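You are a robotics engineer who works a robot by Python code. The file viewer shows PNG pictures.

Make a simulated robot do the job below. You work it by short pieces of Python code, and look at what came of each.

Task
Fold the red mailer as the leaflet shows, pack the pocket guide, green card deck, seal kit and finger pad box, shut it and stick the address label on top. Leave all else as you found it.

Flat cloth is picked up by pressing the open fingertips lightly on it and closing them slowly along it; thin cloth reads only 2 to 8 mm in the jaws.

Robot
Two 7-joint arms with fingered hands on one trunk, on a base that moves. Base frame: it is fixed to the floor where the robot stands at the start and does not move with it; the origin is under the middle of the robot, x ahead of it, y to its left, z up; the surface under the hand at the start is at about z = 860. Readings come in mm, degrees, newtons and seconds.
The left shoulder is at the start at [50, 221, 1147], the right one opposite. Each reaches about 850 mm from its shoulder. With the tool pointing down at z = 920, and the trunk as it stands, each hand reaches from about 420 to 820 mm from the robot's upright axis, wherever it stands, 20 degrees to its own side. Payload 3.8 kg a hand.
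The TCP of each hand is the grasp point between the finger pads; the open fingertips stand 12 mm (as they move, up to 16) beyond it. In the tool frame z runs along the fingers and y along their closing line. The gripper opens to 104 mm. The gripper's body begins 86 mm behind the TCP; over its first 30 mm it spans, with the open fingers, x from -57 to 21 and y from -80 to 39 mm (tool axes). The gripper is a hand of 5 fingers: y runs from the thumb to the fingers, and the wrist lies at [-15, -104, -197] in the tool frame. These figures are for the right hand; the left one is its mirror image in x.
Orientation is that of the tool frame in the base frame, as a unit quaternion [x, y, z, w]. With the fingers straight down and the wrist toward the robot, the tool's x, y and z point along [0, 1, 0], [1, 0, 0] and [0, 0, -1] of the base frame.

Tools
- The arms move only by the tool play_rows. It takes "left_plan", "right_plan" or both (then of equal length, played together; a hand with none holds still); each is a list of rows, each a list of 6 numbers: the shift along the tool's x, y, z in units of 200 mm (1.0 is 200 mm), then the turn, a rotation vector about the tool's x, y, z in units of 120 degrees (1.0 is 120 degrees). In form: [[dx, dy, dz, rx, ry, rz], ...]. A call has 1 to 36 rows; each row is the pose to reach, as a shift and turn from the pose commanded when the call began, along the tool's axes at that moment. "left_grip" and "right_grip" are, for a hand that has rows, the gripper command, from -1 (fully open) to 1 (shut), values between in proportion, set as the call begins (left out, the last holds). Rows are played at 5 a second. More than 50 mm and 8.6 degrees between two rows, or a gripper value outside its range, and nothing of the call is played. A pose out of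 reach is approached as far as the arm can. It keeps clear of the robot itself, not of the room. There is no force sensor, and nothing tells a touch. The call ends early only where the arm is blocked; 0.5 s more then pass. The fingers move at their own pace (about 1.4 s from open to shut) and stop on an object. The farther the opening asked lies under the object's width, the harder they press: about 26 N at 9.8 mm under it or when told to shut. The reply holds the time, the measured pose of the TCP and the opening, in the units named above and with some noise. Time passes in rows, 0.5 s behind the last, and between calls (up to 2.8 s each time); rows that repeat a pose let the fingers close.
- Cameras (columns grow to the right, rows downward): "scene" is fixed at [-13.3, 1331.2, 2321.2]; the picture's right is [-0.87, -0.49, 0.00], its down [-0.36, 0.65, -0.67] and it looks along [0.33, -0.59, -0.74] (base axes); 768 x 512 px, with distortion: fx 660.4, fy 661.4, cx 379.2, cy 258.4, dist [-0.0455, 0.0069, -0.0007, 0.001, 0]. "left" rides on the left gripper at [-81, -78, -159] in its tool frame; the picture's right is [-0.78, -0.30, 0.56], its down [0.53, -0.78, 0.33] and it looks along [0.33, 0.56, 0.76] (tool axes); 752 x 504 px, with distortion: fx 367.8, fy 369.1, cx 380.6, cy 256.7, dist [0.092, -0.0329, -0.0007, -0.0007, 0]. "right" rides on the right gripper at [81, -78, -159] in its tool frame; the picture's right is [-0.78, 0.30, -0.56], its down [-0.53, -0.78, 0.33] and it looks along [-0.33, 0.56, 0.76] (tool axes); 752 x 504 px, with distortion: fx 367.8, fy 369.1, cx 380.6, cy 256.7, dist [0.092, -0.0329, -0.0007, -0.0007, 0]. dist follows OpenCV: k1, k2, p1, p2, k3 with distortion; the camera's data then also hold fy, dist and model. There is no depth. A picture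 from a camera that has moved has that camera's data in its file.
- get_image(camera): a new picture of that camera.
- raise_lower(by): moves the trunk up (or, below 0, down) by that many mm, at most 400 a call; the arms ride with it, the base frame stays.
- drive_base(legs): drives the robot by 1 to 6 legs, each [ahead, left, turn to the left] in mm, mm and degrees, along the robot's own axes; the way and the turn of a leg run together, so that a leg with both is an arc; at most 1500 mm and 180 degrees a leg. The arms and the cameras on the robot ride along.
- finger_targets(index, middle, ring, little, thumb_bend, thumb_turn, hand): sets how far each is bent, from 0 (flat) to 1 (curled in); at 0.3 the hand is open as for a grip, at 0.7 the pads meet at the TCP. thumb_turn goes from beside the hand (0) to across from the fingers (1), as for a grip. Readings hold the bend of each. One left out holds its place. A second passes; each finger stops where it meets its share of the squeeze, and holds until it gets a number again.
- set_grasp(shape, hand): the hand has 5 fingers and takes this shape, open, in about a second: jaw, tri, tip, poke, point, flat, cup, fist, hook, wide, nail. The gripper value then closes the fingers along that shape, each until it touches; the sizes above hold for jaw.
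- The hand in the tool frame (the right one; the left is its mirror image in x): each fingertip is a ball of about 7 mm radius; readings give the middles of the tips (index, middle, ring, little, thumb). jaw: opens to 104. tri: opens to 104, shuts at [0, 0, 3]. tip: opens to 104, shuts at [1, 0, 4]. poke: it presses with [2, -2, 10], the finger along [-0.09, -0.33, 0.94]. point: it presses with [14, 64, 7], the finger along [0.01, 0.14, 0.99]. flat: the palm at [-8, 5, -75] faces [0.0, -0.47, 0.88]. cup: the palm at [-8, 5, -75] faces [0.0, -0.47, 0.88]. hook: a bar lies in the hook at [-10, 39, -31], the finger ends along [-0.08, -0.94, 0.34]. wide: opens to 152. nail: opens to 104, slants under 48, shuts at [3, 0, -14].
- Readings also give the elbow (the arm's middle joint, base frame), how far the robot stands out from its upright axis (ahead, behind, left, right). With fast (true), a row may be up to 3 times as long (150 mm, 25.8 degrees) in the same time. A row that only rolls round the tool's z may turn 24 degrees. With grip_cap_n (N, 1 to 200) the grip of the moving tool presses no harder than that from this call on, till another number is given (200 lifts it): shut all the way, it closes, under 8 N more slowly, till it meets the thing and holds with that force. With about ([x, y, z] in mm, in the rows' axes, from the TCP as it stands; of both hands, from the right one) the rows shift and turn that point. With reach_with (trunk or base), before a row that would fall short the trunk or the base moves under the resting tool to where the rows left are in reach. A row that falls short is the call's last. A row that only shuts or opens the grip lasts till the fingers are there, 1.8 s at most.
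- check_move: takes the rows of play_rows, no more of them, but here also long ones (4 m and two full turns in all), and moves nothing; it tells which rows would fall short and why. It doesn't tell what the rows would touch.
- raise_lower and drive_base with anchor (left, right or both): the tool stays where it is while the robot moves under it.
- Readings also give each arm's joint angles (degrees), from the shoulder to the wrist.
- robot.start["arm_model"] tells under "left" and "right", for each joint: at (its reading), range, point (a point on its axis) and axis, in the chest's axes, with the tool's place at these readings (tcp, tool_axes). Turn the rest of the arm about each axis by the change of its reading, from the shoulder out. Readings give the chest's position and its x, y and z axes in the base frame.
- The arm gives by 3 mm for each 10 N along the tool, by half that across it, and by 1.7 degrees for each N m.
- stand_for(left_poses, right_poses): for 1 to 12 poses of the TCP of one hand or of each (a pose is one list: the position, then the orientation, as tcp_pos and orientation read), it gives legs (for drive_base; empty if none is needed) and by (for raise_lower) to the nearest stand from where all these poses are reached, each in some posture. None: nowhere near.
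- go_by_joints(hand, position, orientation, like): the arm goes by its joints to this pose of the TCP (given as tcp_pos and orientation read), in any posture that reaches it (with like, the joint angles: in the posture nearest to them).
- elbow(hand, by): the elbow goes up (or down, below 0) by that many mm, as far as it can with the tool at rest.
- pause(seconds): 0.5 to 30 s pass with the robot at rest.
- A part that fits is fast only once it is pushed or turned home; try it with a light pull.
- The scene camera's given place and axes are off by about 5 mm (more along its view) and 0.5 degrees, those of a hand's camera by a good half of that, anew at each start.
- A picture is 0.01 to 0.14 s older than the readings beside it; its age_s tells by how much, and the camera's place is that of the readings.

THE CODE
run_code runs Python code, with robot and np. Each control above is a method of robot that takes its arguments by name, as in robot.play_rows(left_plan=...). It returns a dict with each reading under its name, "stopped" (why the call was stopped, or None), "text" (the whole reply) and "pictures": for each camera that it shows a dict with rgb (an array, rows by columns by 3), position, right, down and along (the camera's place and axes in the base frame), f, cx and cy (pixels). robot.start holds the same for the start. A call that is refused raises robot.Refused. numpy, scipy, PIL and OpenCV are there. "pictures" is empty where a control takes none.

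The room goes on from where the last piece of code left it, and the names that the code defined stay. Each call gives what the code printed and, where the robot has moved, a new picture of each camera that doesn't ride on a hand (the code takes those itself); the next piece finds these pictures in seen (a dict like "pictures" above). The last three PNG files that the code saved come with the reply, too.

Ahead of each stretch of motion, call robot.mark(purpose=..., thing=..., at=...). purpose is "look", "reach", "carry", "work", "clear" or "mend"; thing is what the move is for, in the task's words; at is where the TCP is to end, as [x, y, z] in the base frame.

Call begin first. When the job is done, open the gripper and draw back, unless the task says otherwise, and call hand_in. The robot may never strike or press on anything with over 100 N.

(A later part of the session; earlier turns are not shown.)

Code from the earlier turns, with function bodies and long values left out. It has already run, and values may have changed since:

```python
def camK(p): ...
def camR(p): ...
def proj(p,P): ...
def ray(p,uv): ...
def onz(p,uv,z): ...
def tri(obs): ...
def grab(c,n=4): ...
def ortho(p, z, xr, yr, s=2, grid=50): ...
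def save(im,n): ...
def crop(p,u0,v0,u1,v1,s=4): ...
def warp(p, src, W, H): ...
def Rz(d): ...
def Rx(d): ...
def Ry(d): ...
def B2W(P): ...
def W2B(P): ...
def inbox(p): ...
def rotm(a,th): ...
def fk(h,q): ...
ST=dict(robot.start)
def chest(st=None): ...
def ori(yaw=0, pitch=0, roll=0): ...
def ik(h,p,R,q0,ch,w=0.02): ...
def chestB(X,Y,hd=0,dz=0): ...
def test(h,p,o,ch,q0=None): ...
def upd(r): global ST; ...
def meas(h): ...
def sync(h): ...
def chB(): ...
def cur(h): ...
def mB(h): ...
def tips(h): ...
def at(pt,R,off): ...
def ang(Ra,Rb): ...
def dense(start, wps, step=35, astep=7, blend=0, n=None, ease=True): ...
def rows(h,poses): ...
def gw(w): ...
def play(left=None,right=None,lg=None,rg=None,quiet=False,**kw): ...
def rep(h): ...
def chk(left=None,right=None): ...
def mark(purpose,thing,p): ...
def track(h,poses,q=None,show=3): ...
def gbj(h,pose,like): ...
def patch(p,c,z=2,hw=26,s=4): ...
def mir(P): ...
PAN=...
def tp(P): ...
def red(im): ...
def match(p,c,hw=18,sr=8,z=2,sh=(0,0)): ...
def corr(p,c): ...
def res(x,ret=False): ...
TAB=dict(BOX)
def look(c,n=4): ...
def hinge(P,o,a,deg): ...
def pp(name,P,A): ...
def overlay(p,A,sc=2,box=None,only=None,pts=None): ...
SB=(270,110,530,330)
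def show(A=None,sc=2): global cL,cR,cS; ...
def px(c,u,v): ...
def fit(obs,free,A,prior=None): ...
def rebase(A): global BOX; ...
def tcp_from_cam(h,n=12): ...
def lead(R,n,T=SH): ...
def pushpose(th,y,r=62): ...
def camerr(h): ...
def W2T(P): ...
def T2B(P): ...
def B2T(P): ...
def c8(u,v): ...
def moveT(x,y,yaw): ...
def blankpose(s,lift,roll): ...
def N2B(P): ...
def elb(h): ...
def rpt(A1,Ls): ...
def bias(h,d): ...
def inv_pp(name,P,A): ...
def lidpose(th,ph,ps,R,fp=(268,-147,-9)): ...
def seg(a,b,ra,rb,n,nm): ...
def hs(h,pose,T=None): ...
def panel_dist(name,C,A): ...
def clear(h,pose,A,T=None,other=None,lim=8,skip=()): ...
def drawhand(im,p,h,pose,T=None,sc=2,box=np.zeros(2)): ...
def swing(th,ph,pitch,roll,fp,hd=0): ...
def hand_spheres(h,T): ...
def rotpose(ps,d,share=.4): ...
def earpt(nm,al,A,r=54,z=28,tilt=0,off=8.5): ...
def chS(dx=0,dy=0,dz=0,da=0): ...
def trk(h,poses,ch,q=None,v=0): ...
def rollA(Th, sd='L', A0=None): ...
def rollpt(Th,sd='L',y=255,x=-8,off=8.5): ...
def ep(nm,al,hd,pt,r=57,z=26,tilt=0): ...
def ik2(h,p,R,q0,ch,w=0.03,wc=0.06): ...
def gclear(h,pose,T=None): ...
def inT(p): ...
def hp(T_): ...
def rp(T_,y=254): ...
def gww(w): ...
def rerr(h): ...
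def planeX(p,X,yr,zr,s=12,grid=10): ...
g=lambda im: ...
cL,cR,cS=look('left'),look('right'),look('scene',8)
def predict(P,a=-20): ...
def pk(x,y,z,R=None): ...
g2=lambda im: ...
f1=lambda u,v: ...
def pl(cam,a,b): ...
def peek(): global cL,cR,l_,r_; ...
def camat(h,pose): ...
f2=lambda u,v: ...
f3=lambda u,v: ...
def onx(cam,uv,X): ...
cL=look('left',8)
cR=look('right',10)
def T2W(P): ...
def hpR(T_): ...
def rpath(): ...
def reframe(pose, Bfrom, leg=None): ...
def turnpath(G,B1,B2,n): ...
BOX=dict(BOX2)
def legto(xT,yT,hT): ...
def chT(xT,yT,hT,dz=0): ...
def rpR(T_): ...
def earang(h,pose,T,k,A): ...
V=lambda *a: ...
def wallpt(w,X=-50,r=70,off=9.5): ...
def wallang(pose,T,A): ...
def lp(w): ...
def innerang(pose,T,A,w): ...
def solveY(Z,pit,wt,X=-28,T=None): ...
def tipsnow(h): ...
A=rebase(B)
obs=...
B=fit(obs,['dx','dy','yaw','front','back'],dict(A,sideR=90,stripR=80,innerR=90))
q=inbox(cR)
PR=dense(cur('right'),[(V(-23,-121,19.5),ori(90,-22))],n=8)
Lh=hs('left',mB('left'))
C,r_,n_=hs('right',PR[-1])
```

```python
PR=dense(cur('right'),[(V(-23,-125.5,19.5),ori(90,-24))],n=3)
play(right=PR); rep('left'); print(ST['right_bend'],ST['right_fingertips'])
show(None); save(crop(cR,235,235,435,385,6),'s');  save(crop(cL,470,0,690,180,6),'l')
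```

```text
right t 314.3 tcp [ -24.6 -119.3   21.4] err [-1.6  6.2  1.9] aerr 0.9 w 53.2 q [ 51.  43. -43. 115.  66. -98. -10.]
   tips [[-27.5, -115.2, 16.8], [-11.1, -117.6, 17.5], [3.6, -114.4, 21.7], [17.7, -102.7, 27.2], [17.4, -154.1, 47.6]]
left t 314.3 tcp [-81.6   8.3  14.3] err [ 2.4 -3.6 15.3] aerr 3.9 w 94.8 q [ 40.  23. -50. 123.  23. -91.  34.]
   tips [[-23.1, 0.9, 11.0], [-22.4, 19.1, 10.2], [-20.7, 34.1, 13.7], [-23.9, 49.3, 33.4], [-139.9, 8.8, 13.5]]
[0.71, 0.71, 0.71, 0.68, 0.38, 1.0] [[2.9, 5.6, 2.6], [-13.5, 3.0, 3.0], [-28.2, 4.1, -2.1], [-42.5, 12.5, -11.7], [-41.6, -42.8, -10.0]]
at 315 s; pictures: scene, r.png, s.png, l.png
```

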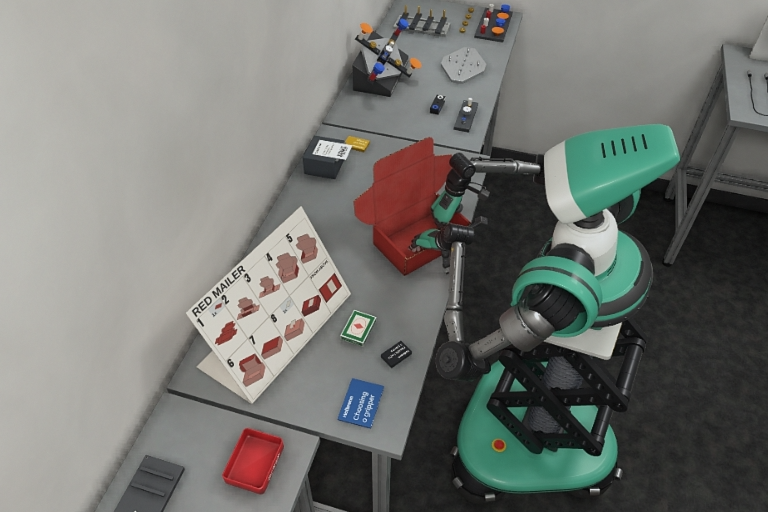

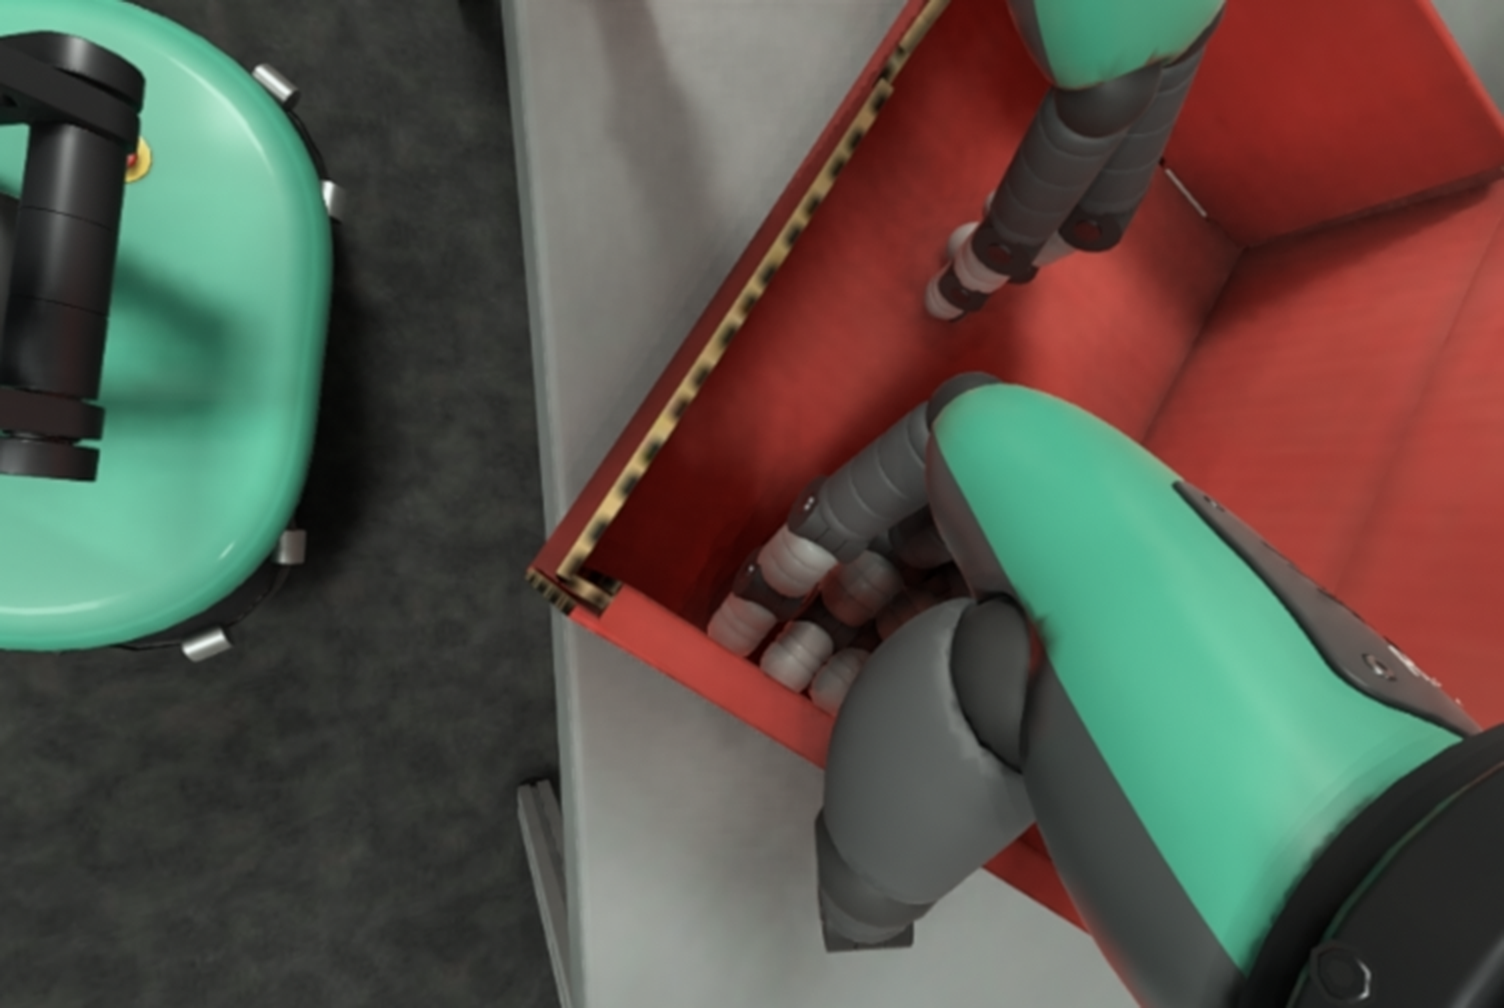

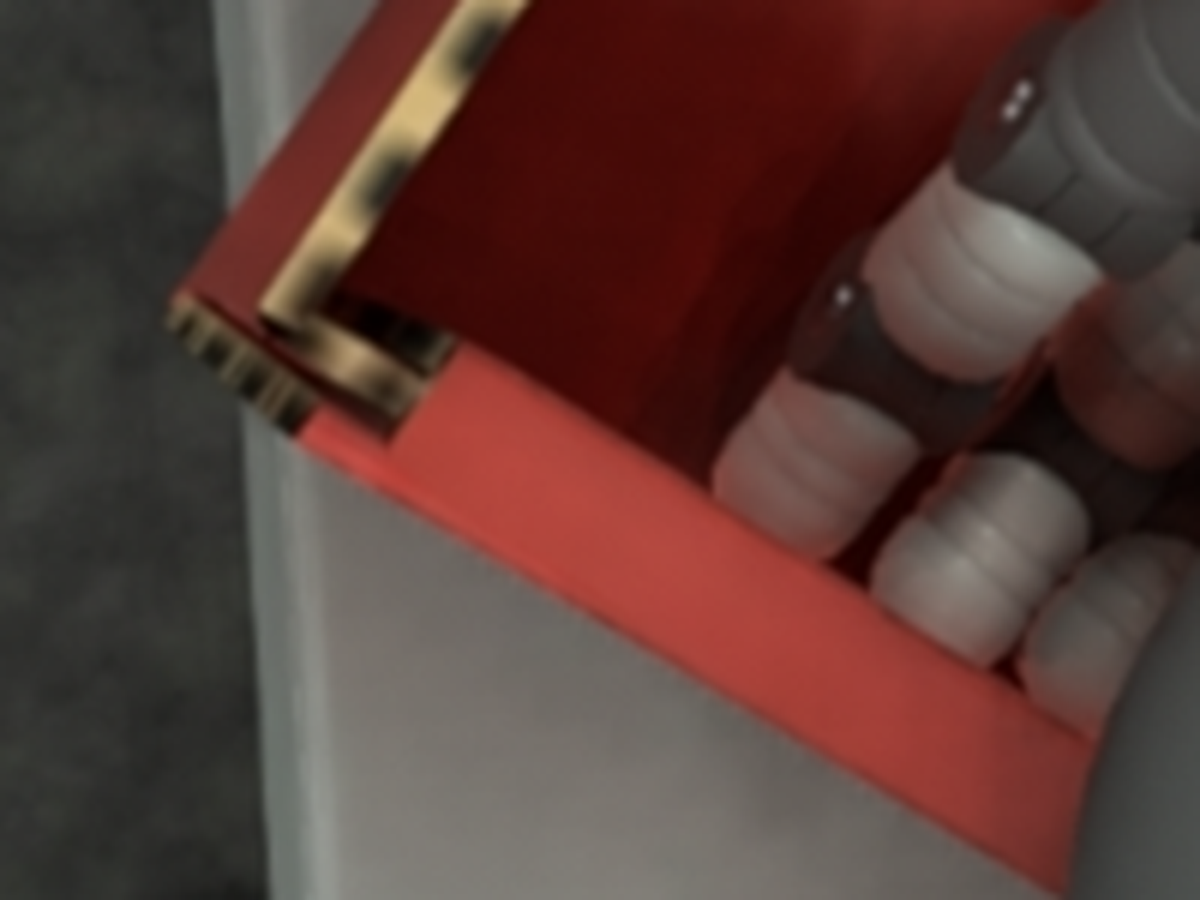

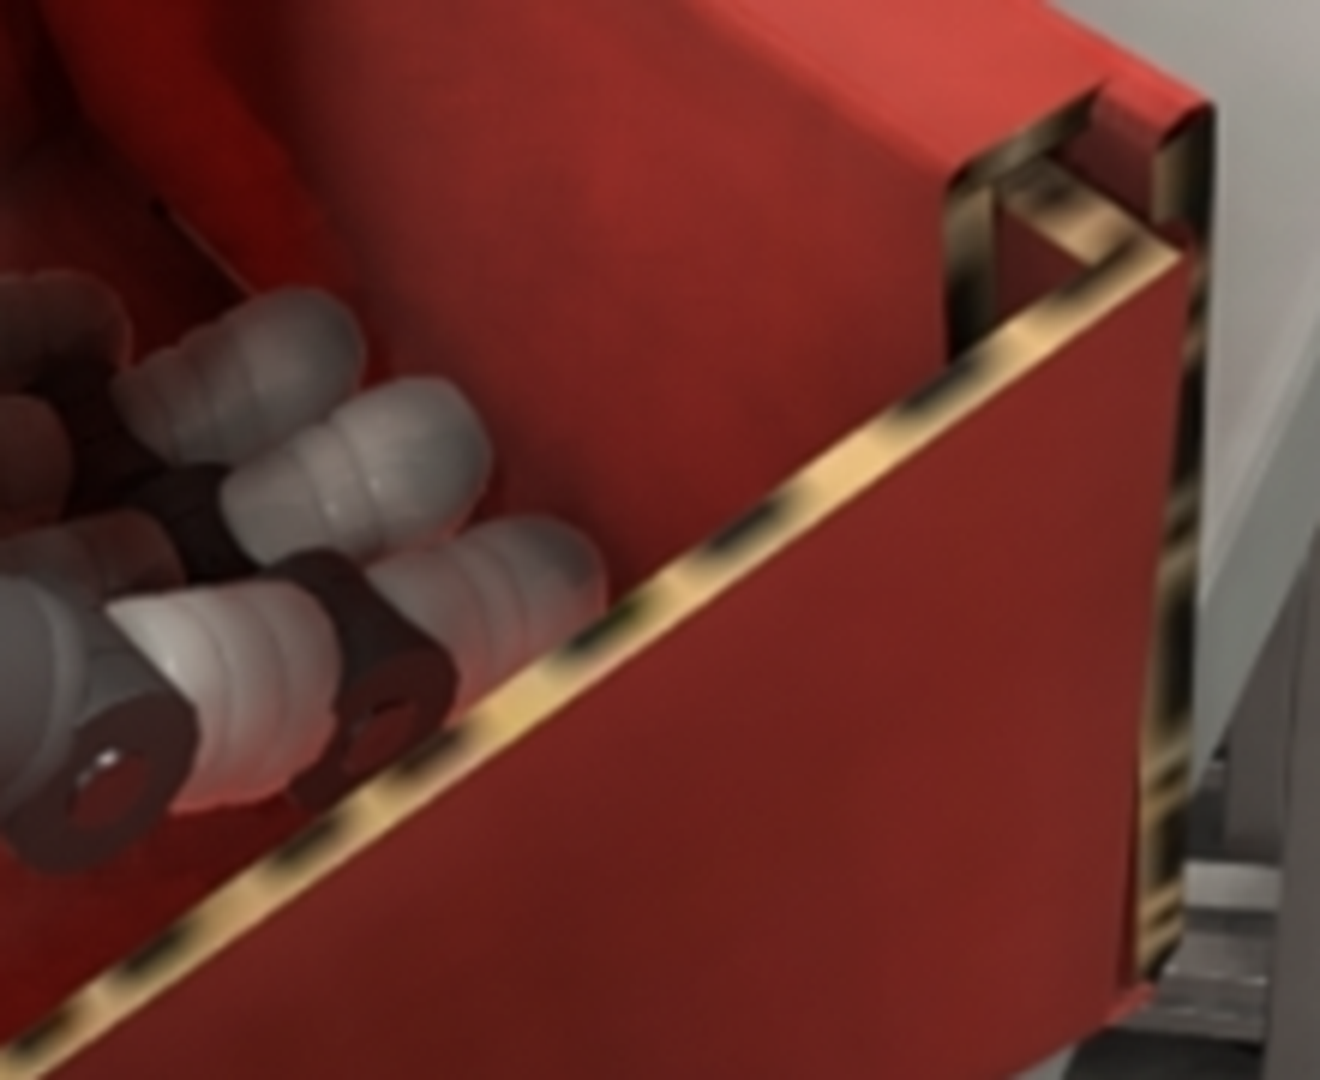

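```python
cL0=cL
PR=dense(cur('right'),[(V(-23,-123,12),ori(90,-23))],n=3)
mark('work','right inner wall of the mailer, tabs home',PR[-1][0])
play(right=PR); c1=look('left')
PR=dense(cur('right'),[(V(-23,-108,21),ori(90,-10)),(V(-23,-97,42),ori(90,-4))],n=5)
play(right=PR); rep('left'); print(ST['right_bend'],ST['right_fingertips'])
show(None); save(np.hstack([crop(c,570,0,690,100,5) for c in(cL0,c1,cL)]),'s');  save(crop(cL,440,0,690,200,5),'l')
```

```text
right t 316.0 tcp [ -23.2 -117.8   16.5] err [-0.2  5.2  4.5] aerr 0.9 w 52.4 q [ 50.  43. -43. 115.  65. -97. -11.]
   tips [[-26.1, -113.7, 11.9], [-11.4, -117.7, 14.1], [4.9, -113.1, 17.1], [19.1, -101.6, 22.9], [17.1, -154.9, 41.0]]
right t 317.6 tcp [-23.1 -97.6  40.7] err [-0.1 -0.6 -1.3] aerr 0.6 w 51.6 q [ 41.  48. -32. 121.  71. -81. -14.]
   tips [[-27.6, -94.1, 38.0], [-12.2, -95.8, 40.6], [3.9, -92.3, 42.6], [19.5, -84.7, 51.6], [16.6, -140.2, 53.0]]
left t 317.6 tcp [-81.7   9.5  14.5] err [ 2.3 -2.4 15.5] aerr 3.6 w 94.8 q [ 40.  23. -49. 123.  23. -92.  35.]
   tips [[-23.1, 3.0, 11.1], [-24.3, 21.4, 10.0], [-21.2, 36.3, 13.9], [-24.6, 51.3, 33.6], [-140.0, 9.3, 13.8]]
[0.71, 0.72, 0.71, 0.68, 0.39, 1.0] [[4.6, 3.7, 2.5], [-10.8, 1.9, 0.0], [-26.9, 5.4, -2.2], [-42.5, 12.5, -11.7], [-40.0, -43.0, -9.6]]
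at 318 s; pictures: scene, r.png, s.png, l.png
```

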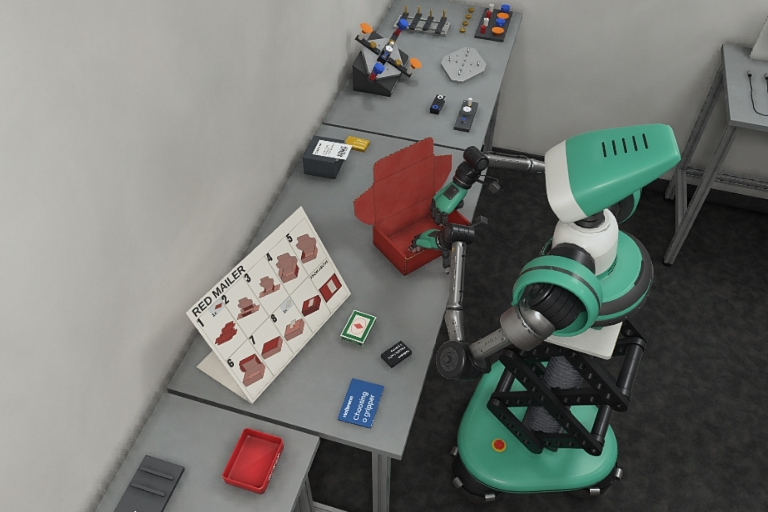

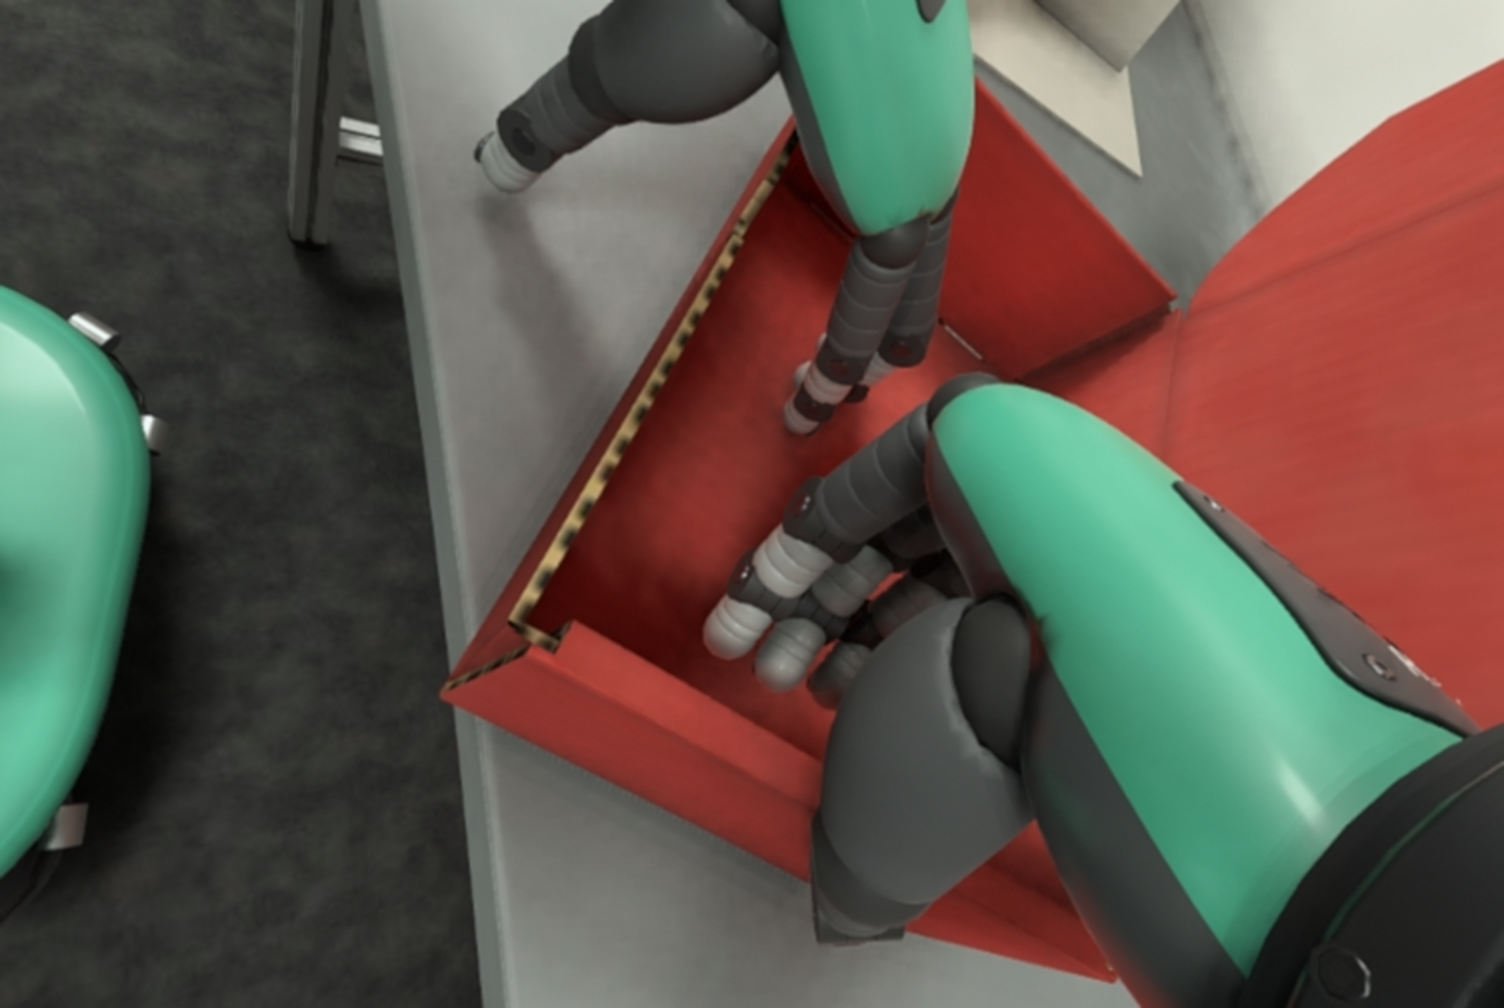

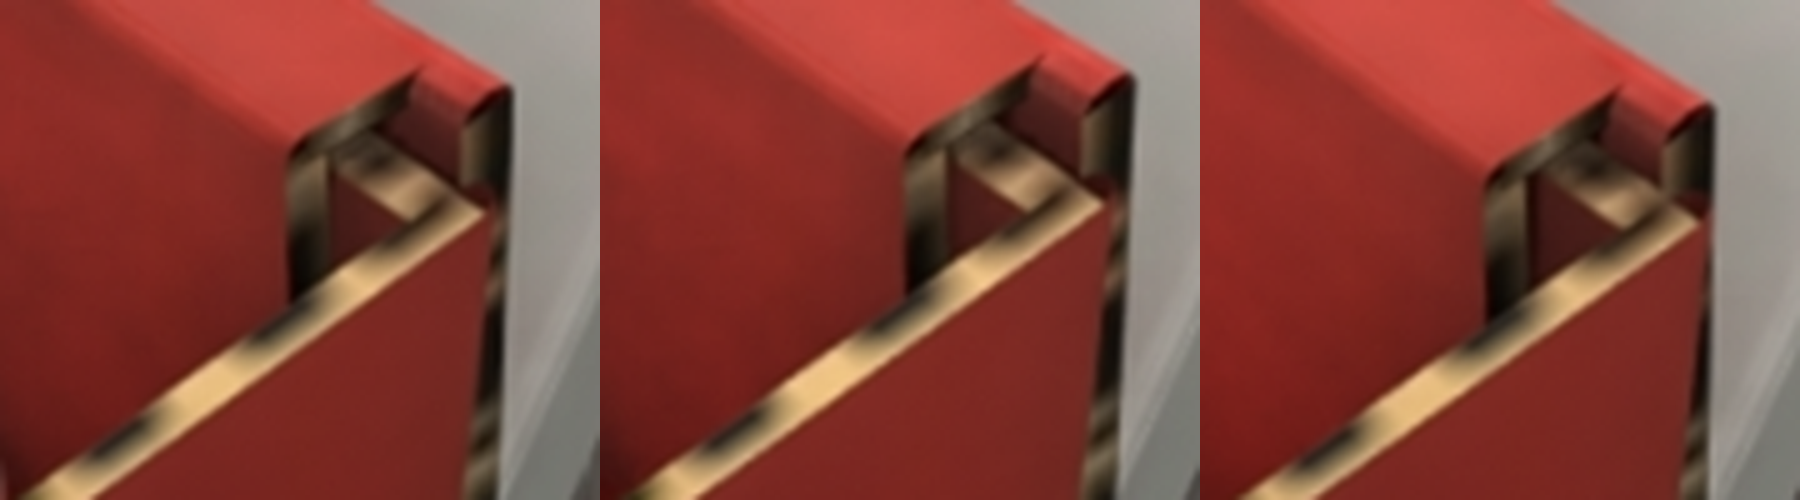

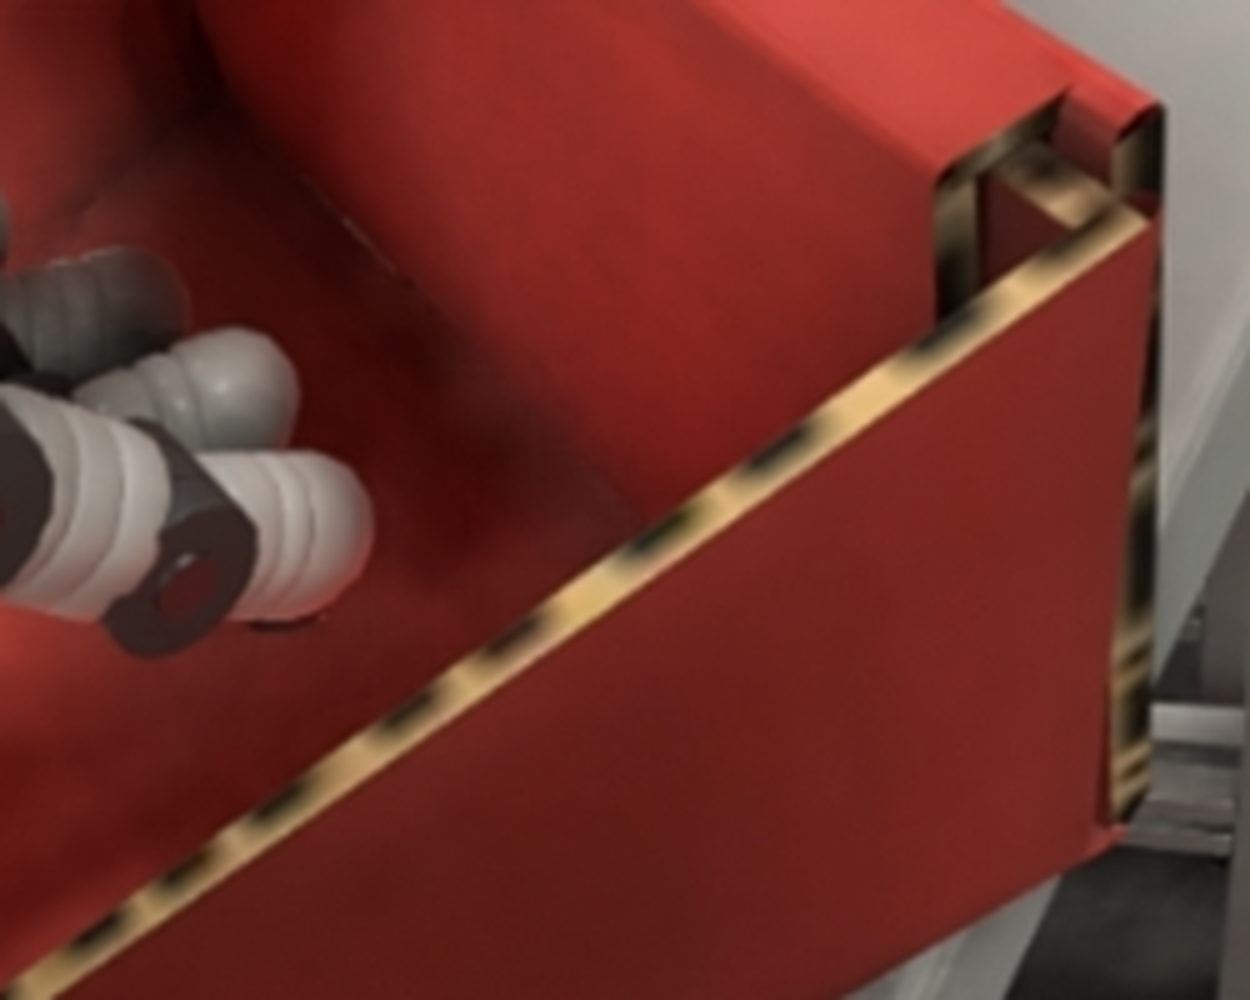

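```python
A=dict(A,sideR=90,stripR=85,innerR=95,earBR=90,earFR=90)
show(dict(A,dy=-8))
```

```text
at 321 s; pictures: l.png, r.png, s.png
```

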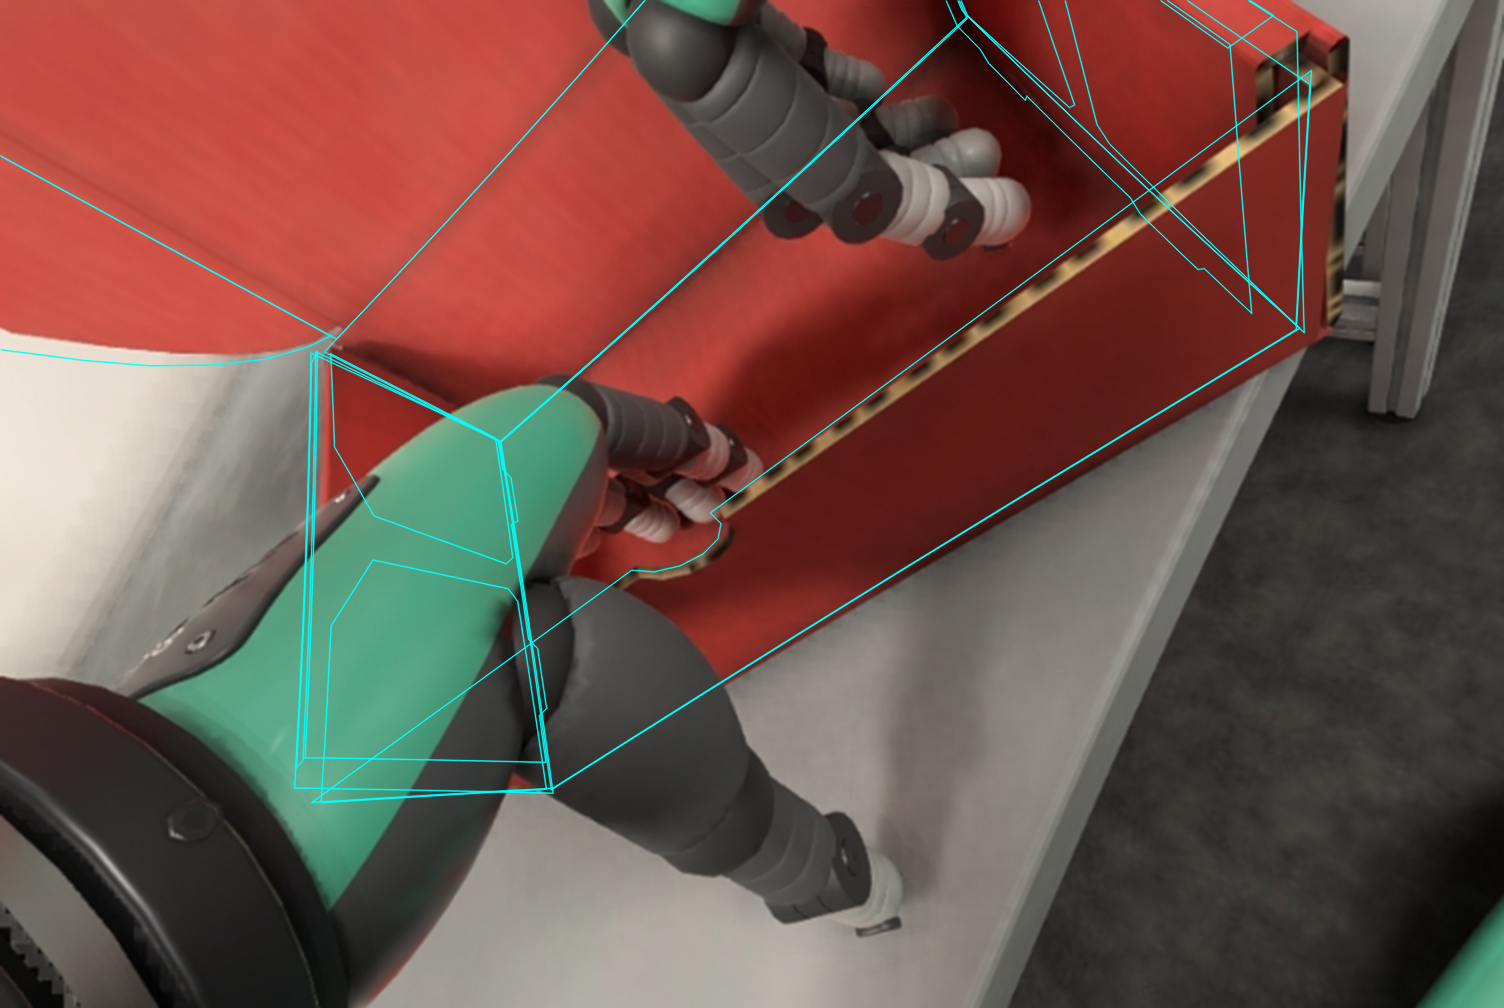

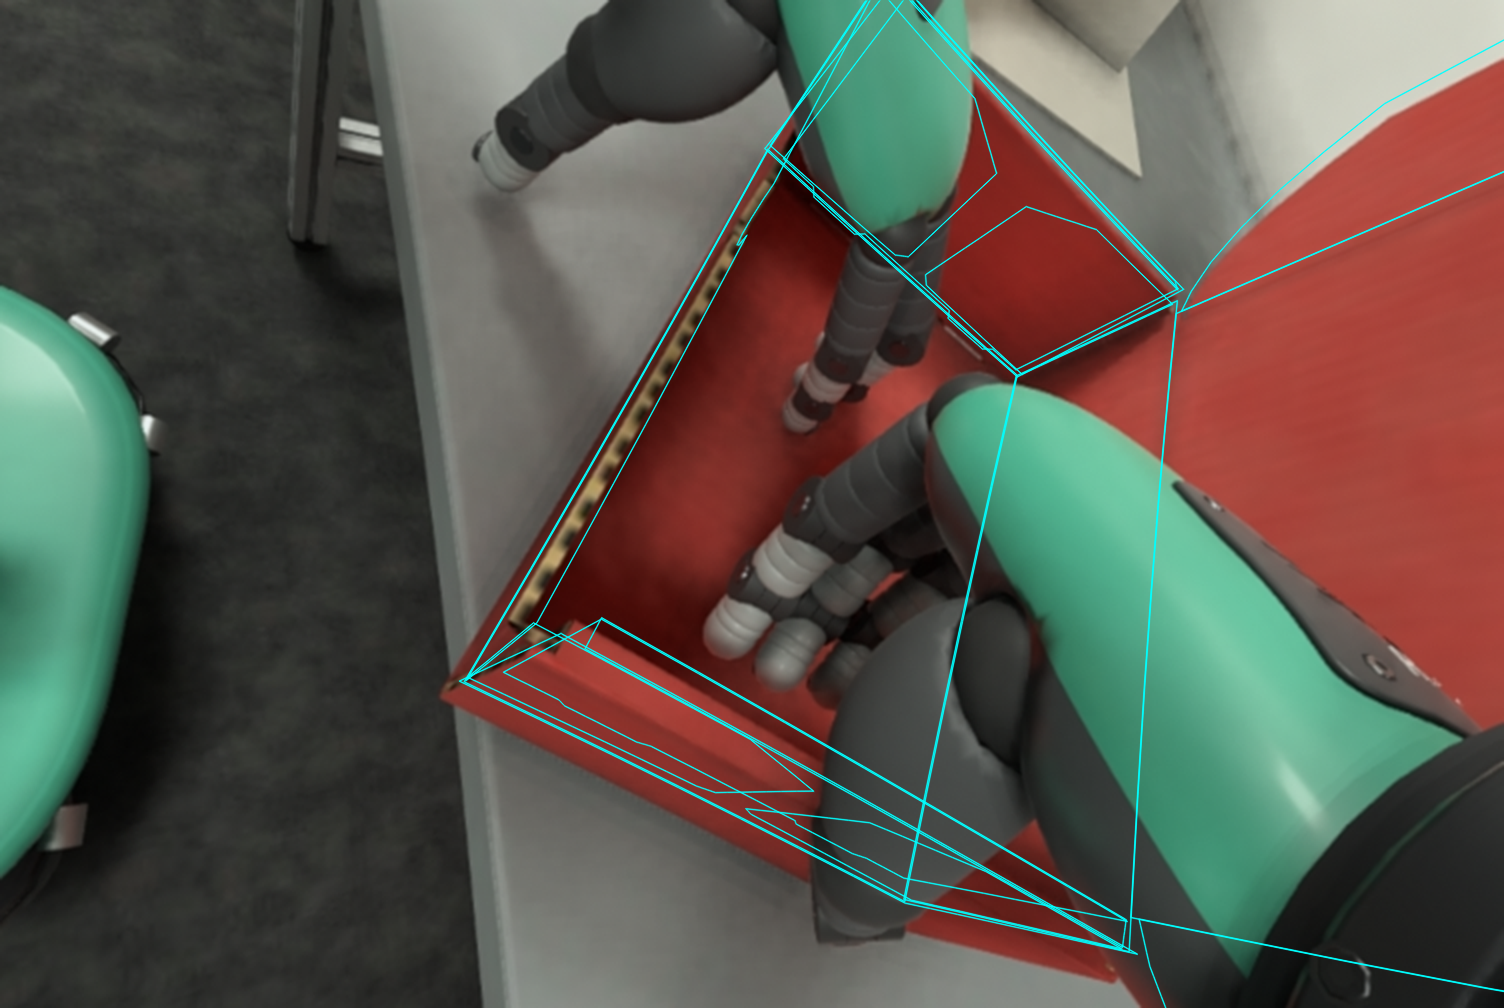

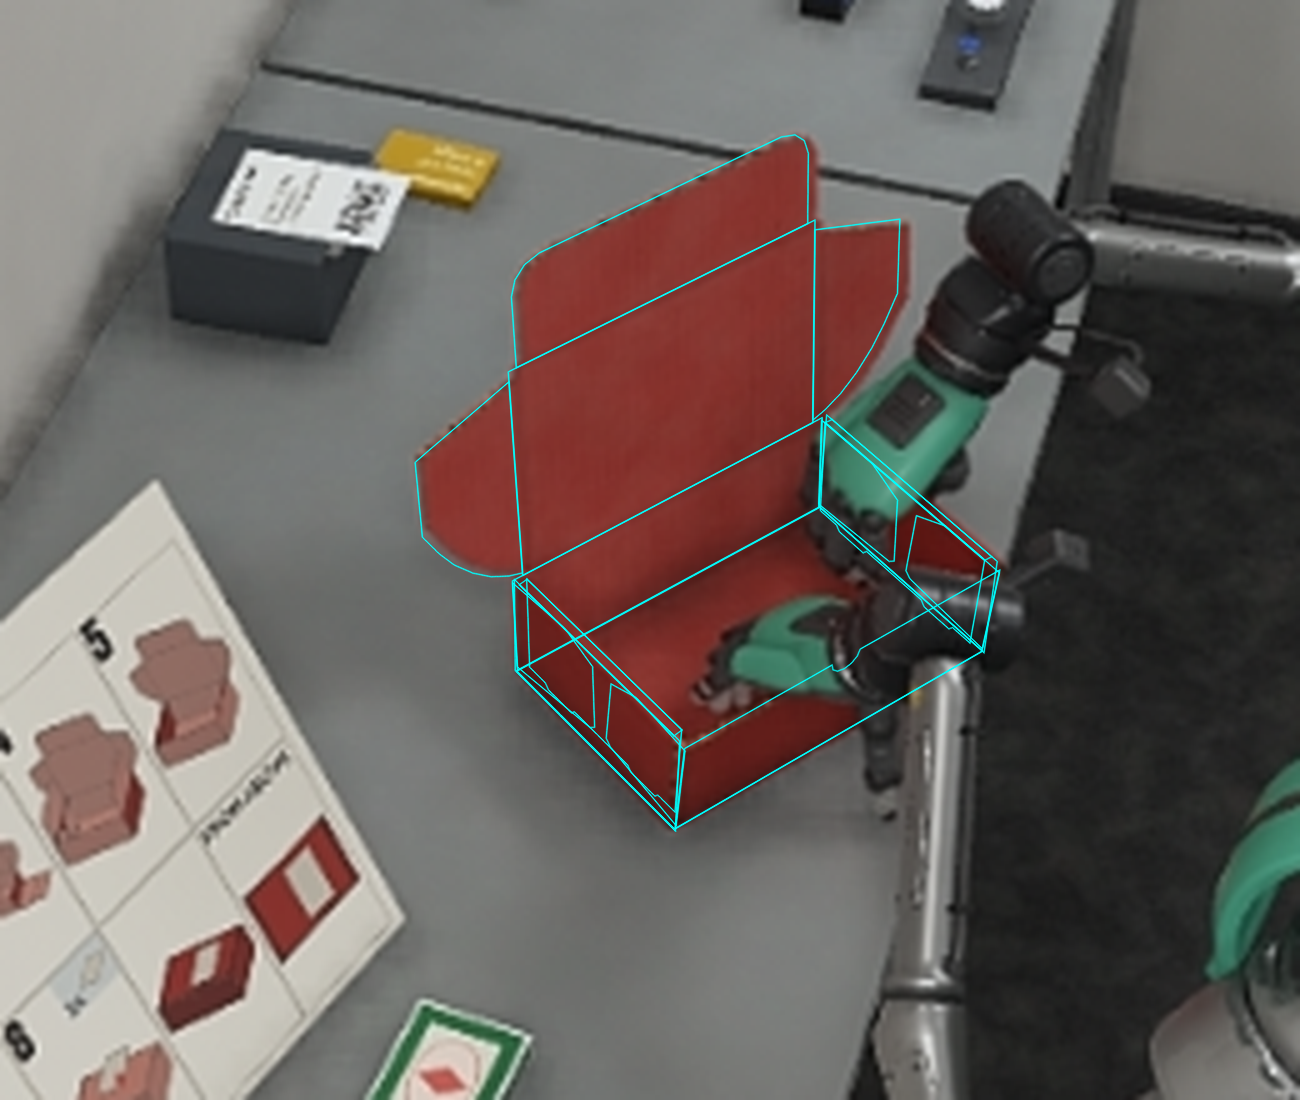

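```python
obs=[('l','base',(-77.5,-120),(1324,338)),('l','front',(-152,-118),(1341,84)),('l','back',(151.5,118),(339,335)),('l','front',(-152,-10.5),(724,512)),
('r','front',(-152,-118),(515,622)),('r','base',(-78.5,-122),(442,697)),('r','back',(151.5,118),(1170,310)),('r','dustL',(273,176.5),(1390,118)),('s','dustR',(273,-176.5),(908,224)),('s','dustL',(273,176.5),(417,462))]
B=fit(obs,['dx','dy','yaw','front','back'],A); A=rebase(B); print(B2T(np.zeros(3)),BOX['a']-12.9)
print(TAB); print(ST['robot x, y, heading'],ST['chest position'],ST['chest axes'],ST['stands out'],ST['trunk travel left (down, up)'])
```

```text
{'dx': -6.4, 'dy': -7.4, 'yaw': 1.3, 'front': 86.3, 'back': 69.2} res [  0.8  -3.9  -0.5  -5.2  -3.3   2.2  -0.2  10.5   0.1  -0.9  -3.   -2.9   7.4   5.4 109.   -0.7 -15.1  -6.6 -11.2  -5.4]
BOX {'o': array([547.1 ,  91.44, 860.  ]), 'a': np.float64(-22.409399309137065)}
[-7.05 48.44  0.  ] -35.30939930913706
{'o': array([564.79,  45.79, 860.  ]), 'a': 12.9}
[55.3, 128.5, 2.5] [65.9, 126.4, 1153.2] [[0.9893, 0.0448, -0.1388], [-0.0451, 0.999, 0.001], [0.1387, 0.0053, 0.9903]] [508.0, 371.0, 380.0, 508.0] [-225.0, 232.0]
at 321 s; pictures: none, as the robot has not moved
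```

```python
obs[7]=('r','dustL',(218,176.5),(1390,118))
B=fit(obs,['dx','dy','yaw','front','back'],dict(A,back=87)); A=rebase(B); print(B2T(np.zeros(3)),BOX['a']-12.9); rep('left'); rep('right')
save(overlay(cS,A,5,SB),'s')
qS=inT(cS)
save(ortho(qS,10,(-140,200),(300,720),3,50),'l'); save(ortho(qS,10,(230,460),(-430,-120),4,50),'r')
```

```text
{'dx': 6.6, 'dy': -4.1, 'yaw': -2.7, 'front': 85.3, 'back': 87.4} res [-0.3 -5.7  0.2 -4.2 -3.3  1.5 -3.6  0.5 -0.8 -1.5 -1.5 -1.8  4.8  1.5 -0.2 -0.4  1.  -0.7  0.7 -1.3]
BOX {'o': array([551.64,  85.17, 860.  ]), 'a': np.float64(-25.15237436744264)}
[-4.03 41.31  0.  ] -38.05237436744264
left t 317.6 tcp [-82.5  18.9  14.5] err [ 2.3 -2.3 15.5] aerr 3.6 w 94.8 q [ 40.  23. -49. 123.  23. -92.  35.]
   tips [[-23.8, 13.8, 11.1], [-25.4, 32.2, 10.0], [-22.7, 47.1, 13.9], [-26.4, 62.0, 33.6], [-140.8, 17.2, 13.8]]
right t 317.6 tcp [-21.2 -86.8  40.7] err [-0.  -0.6 -1.3] aerr 0.6 w 51.6 q [ 41.  48. -32. 121.  71. -81. -14.]
   tips [[-25.9, -83.4, 38.0], [-10.5, -84.7, 40.6], [5.5, -80.8, 42.6], [21.0, -72.9, 51.6], [19.5, -128.4, 53.0]]
at 321 s; pictures: s.png, l.png, r.png
```

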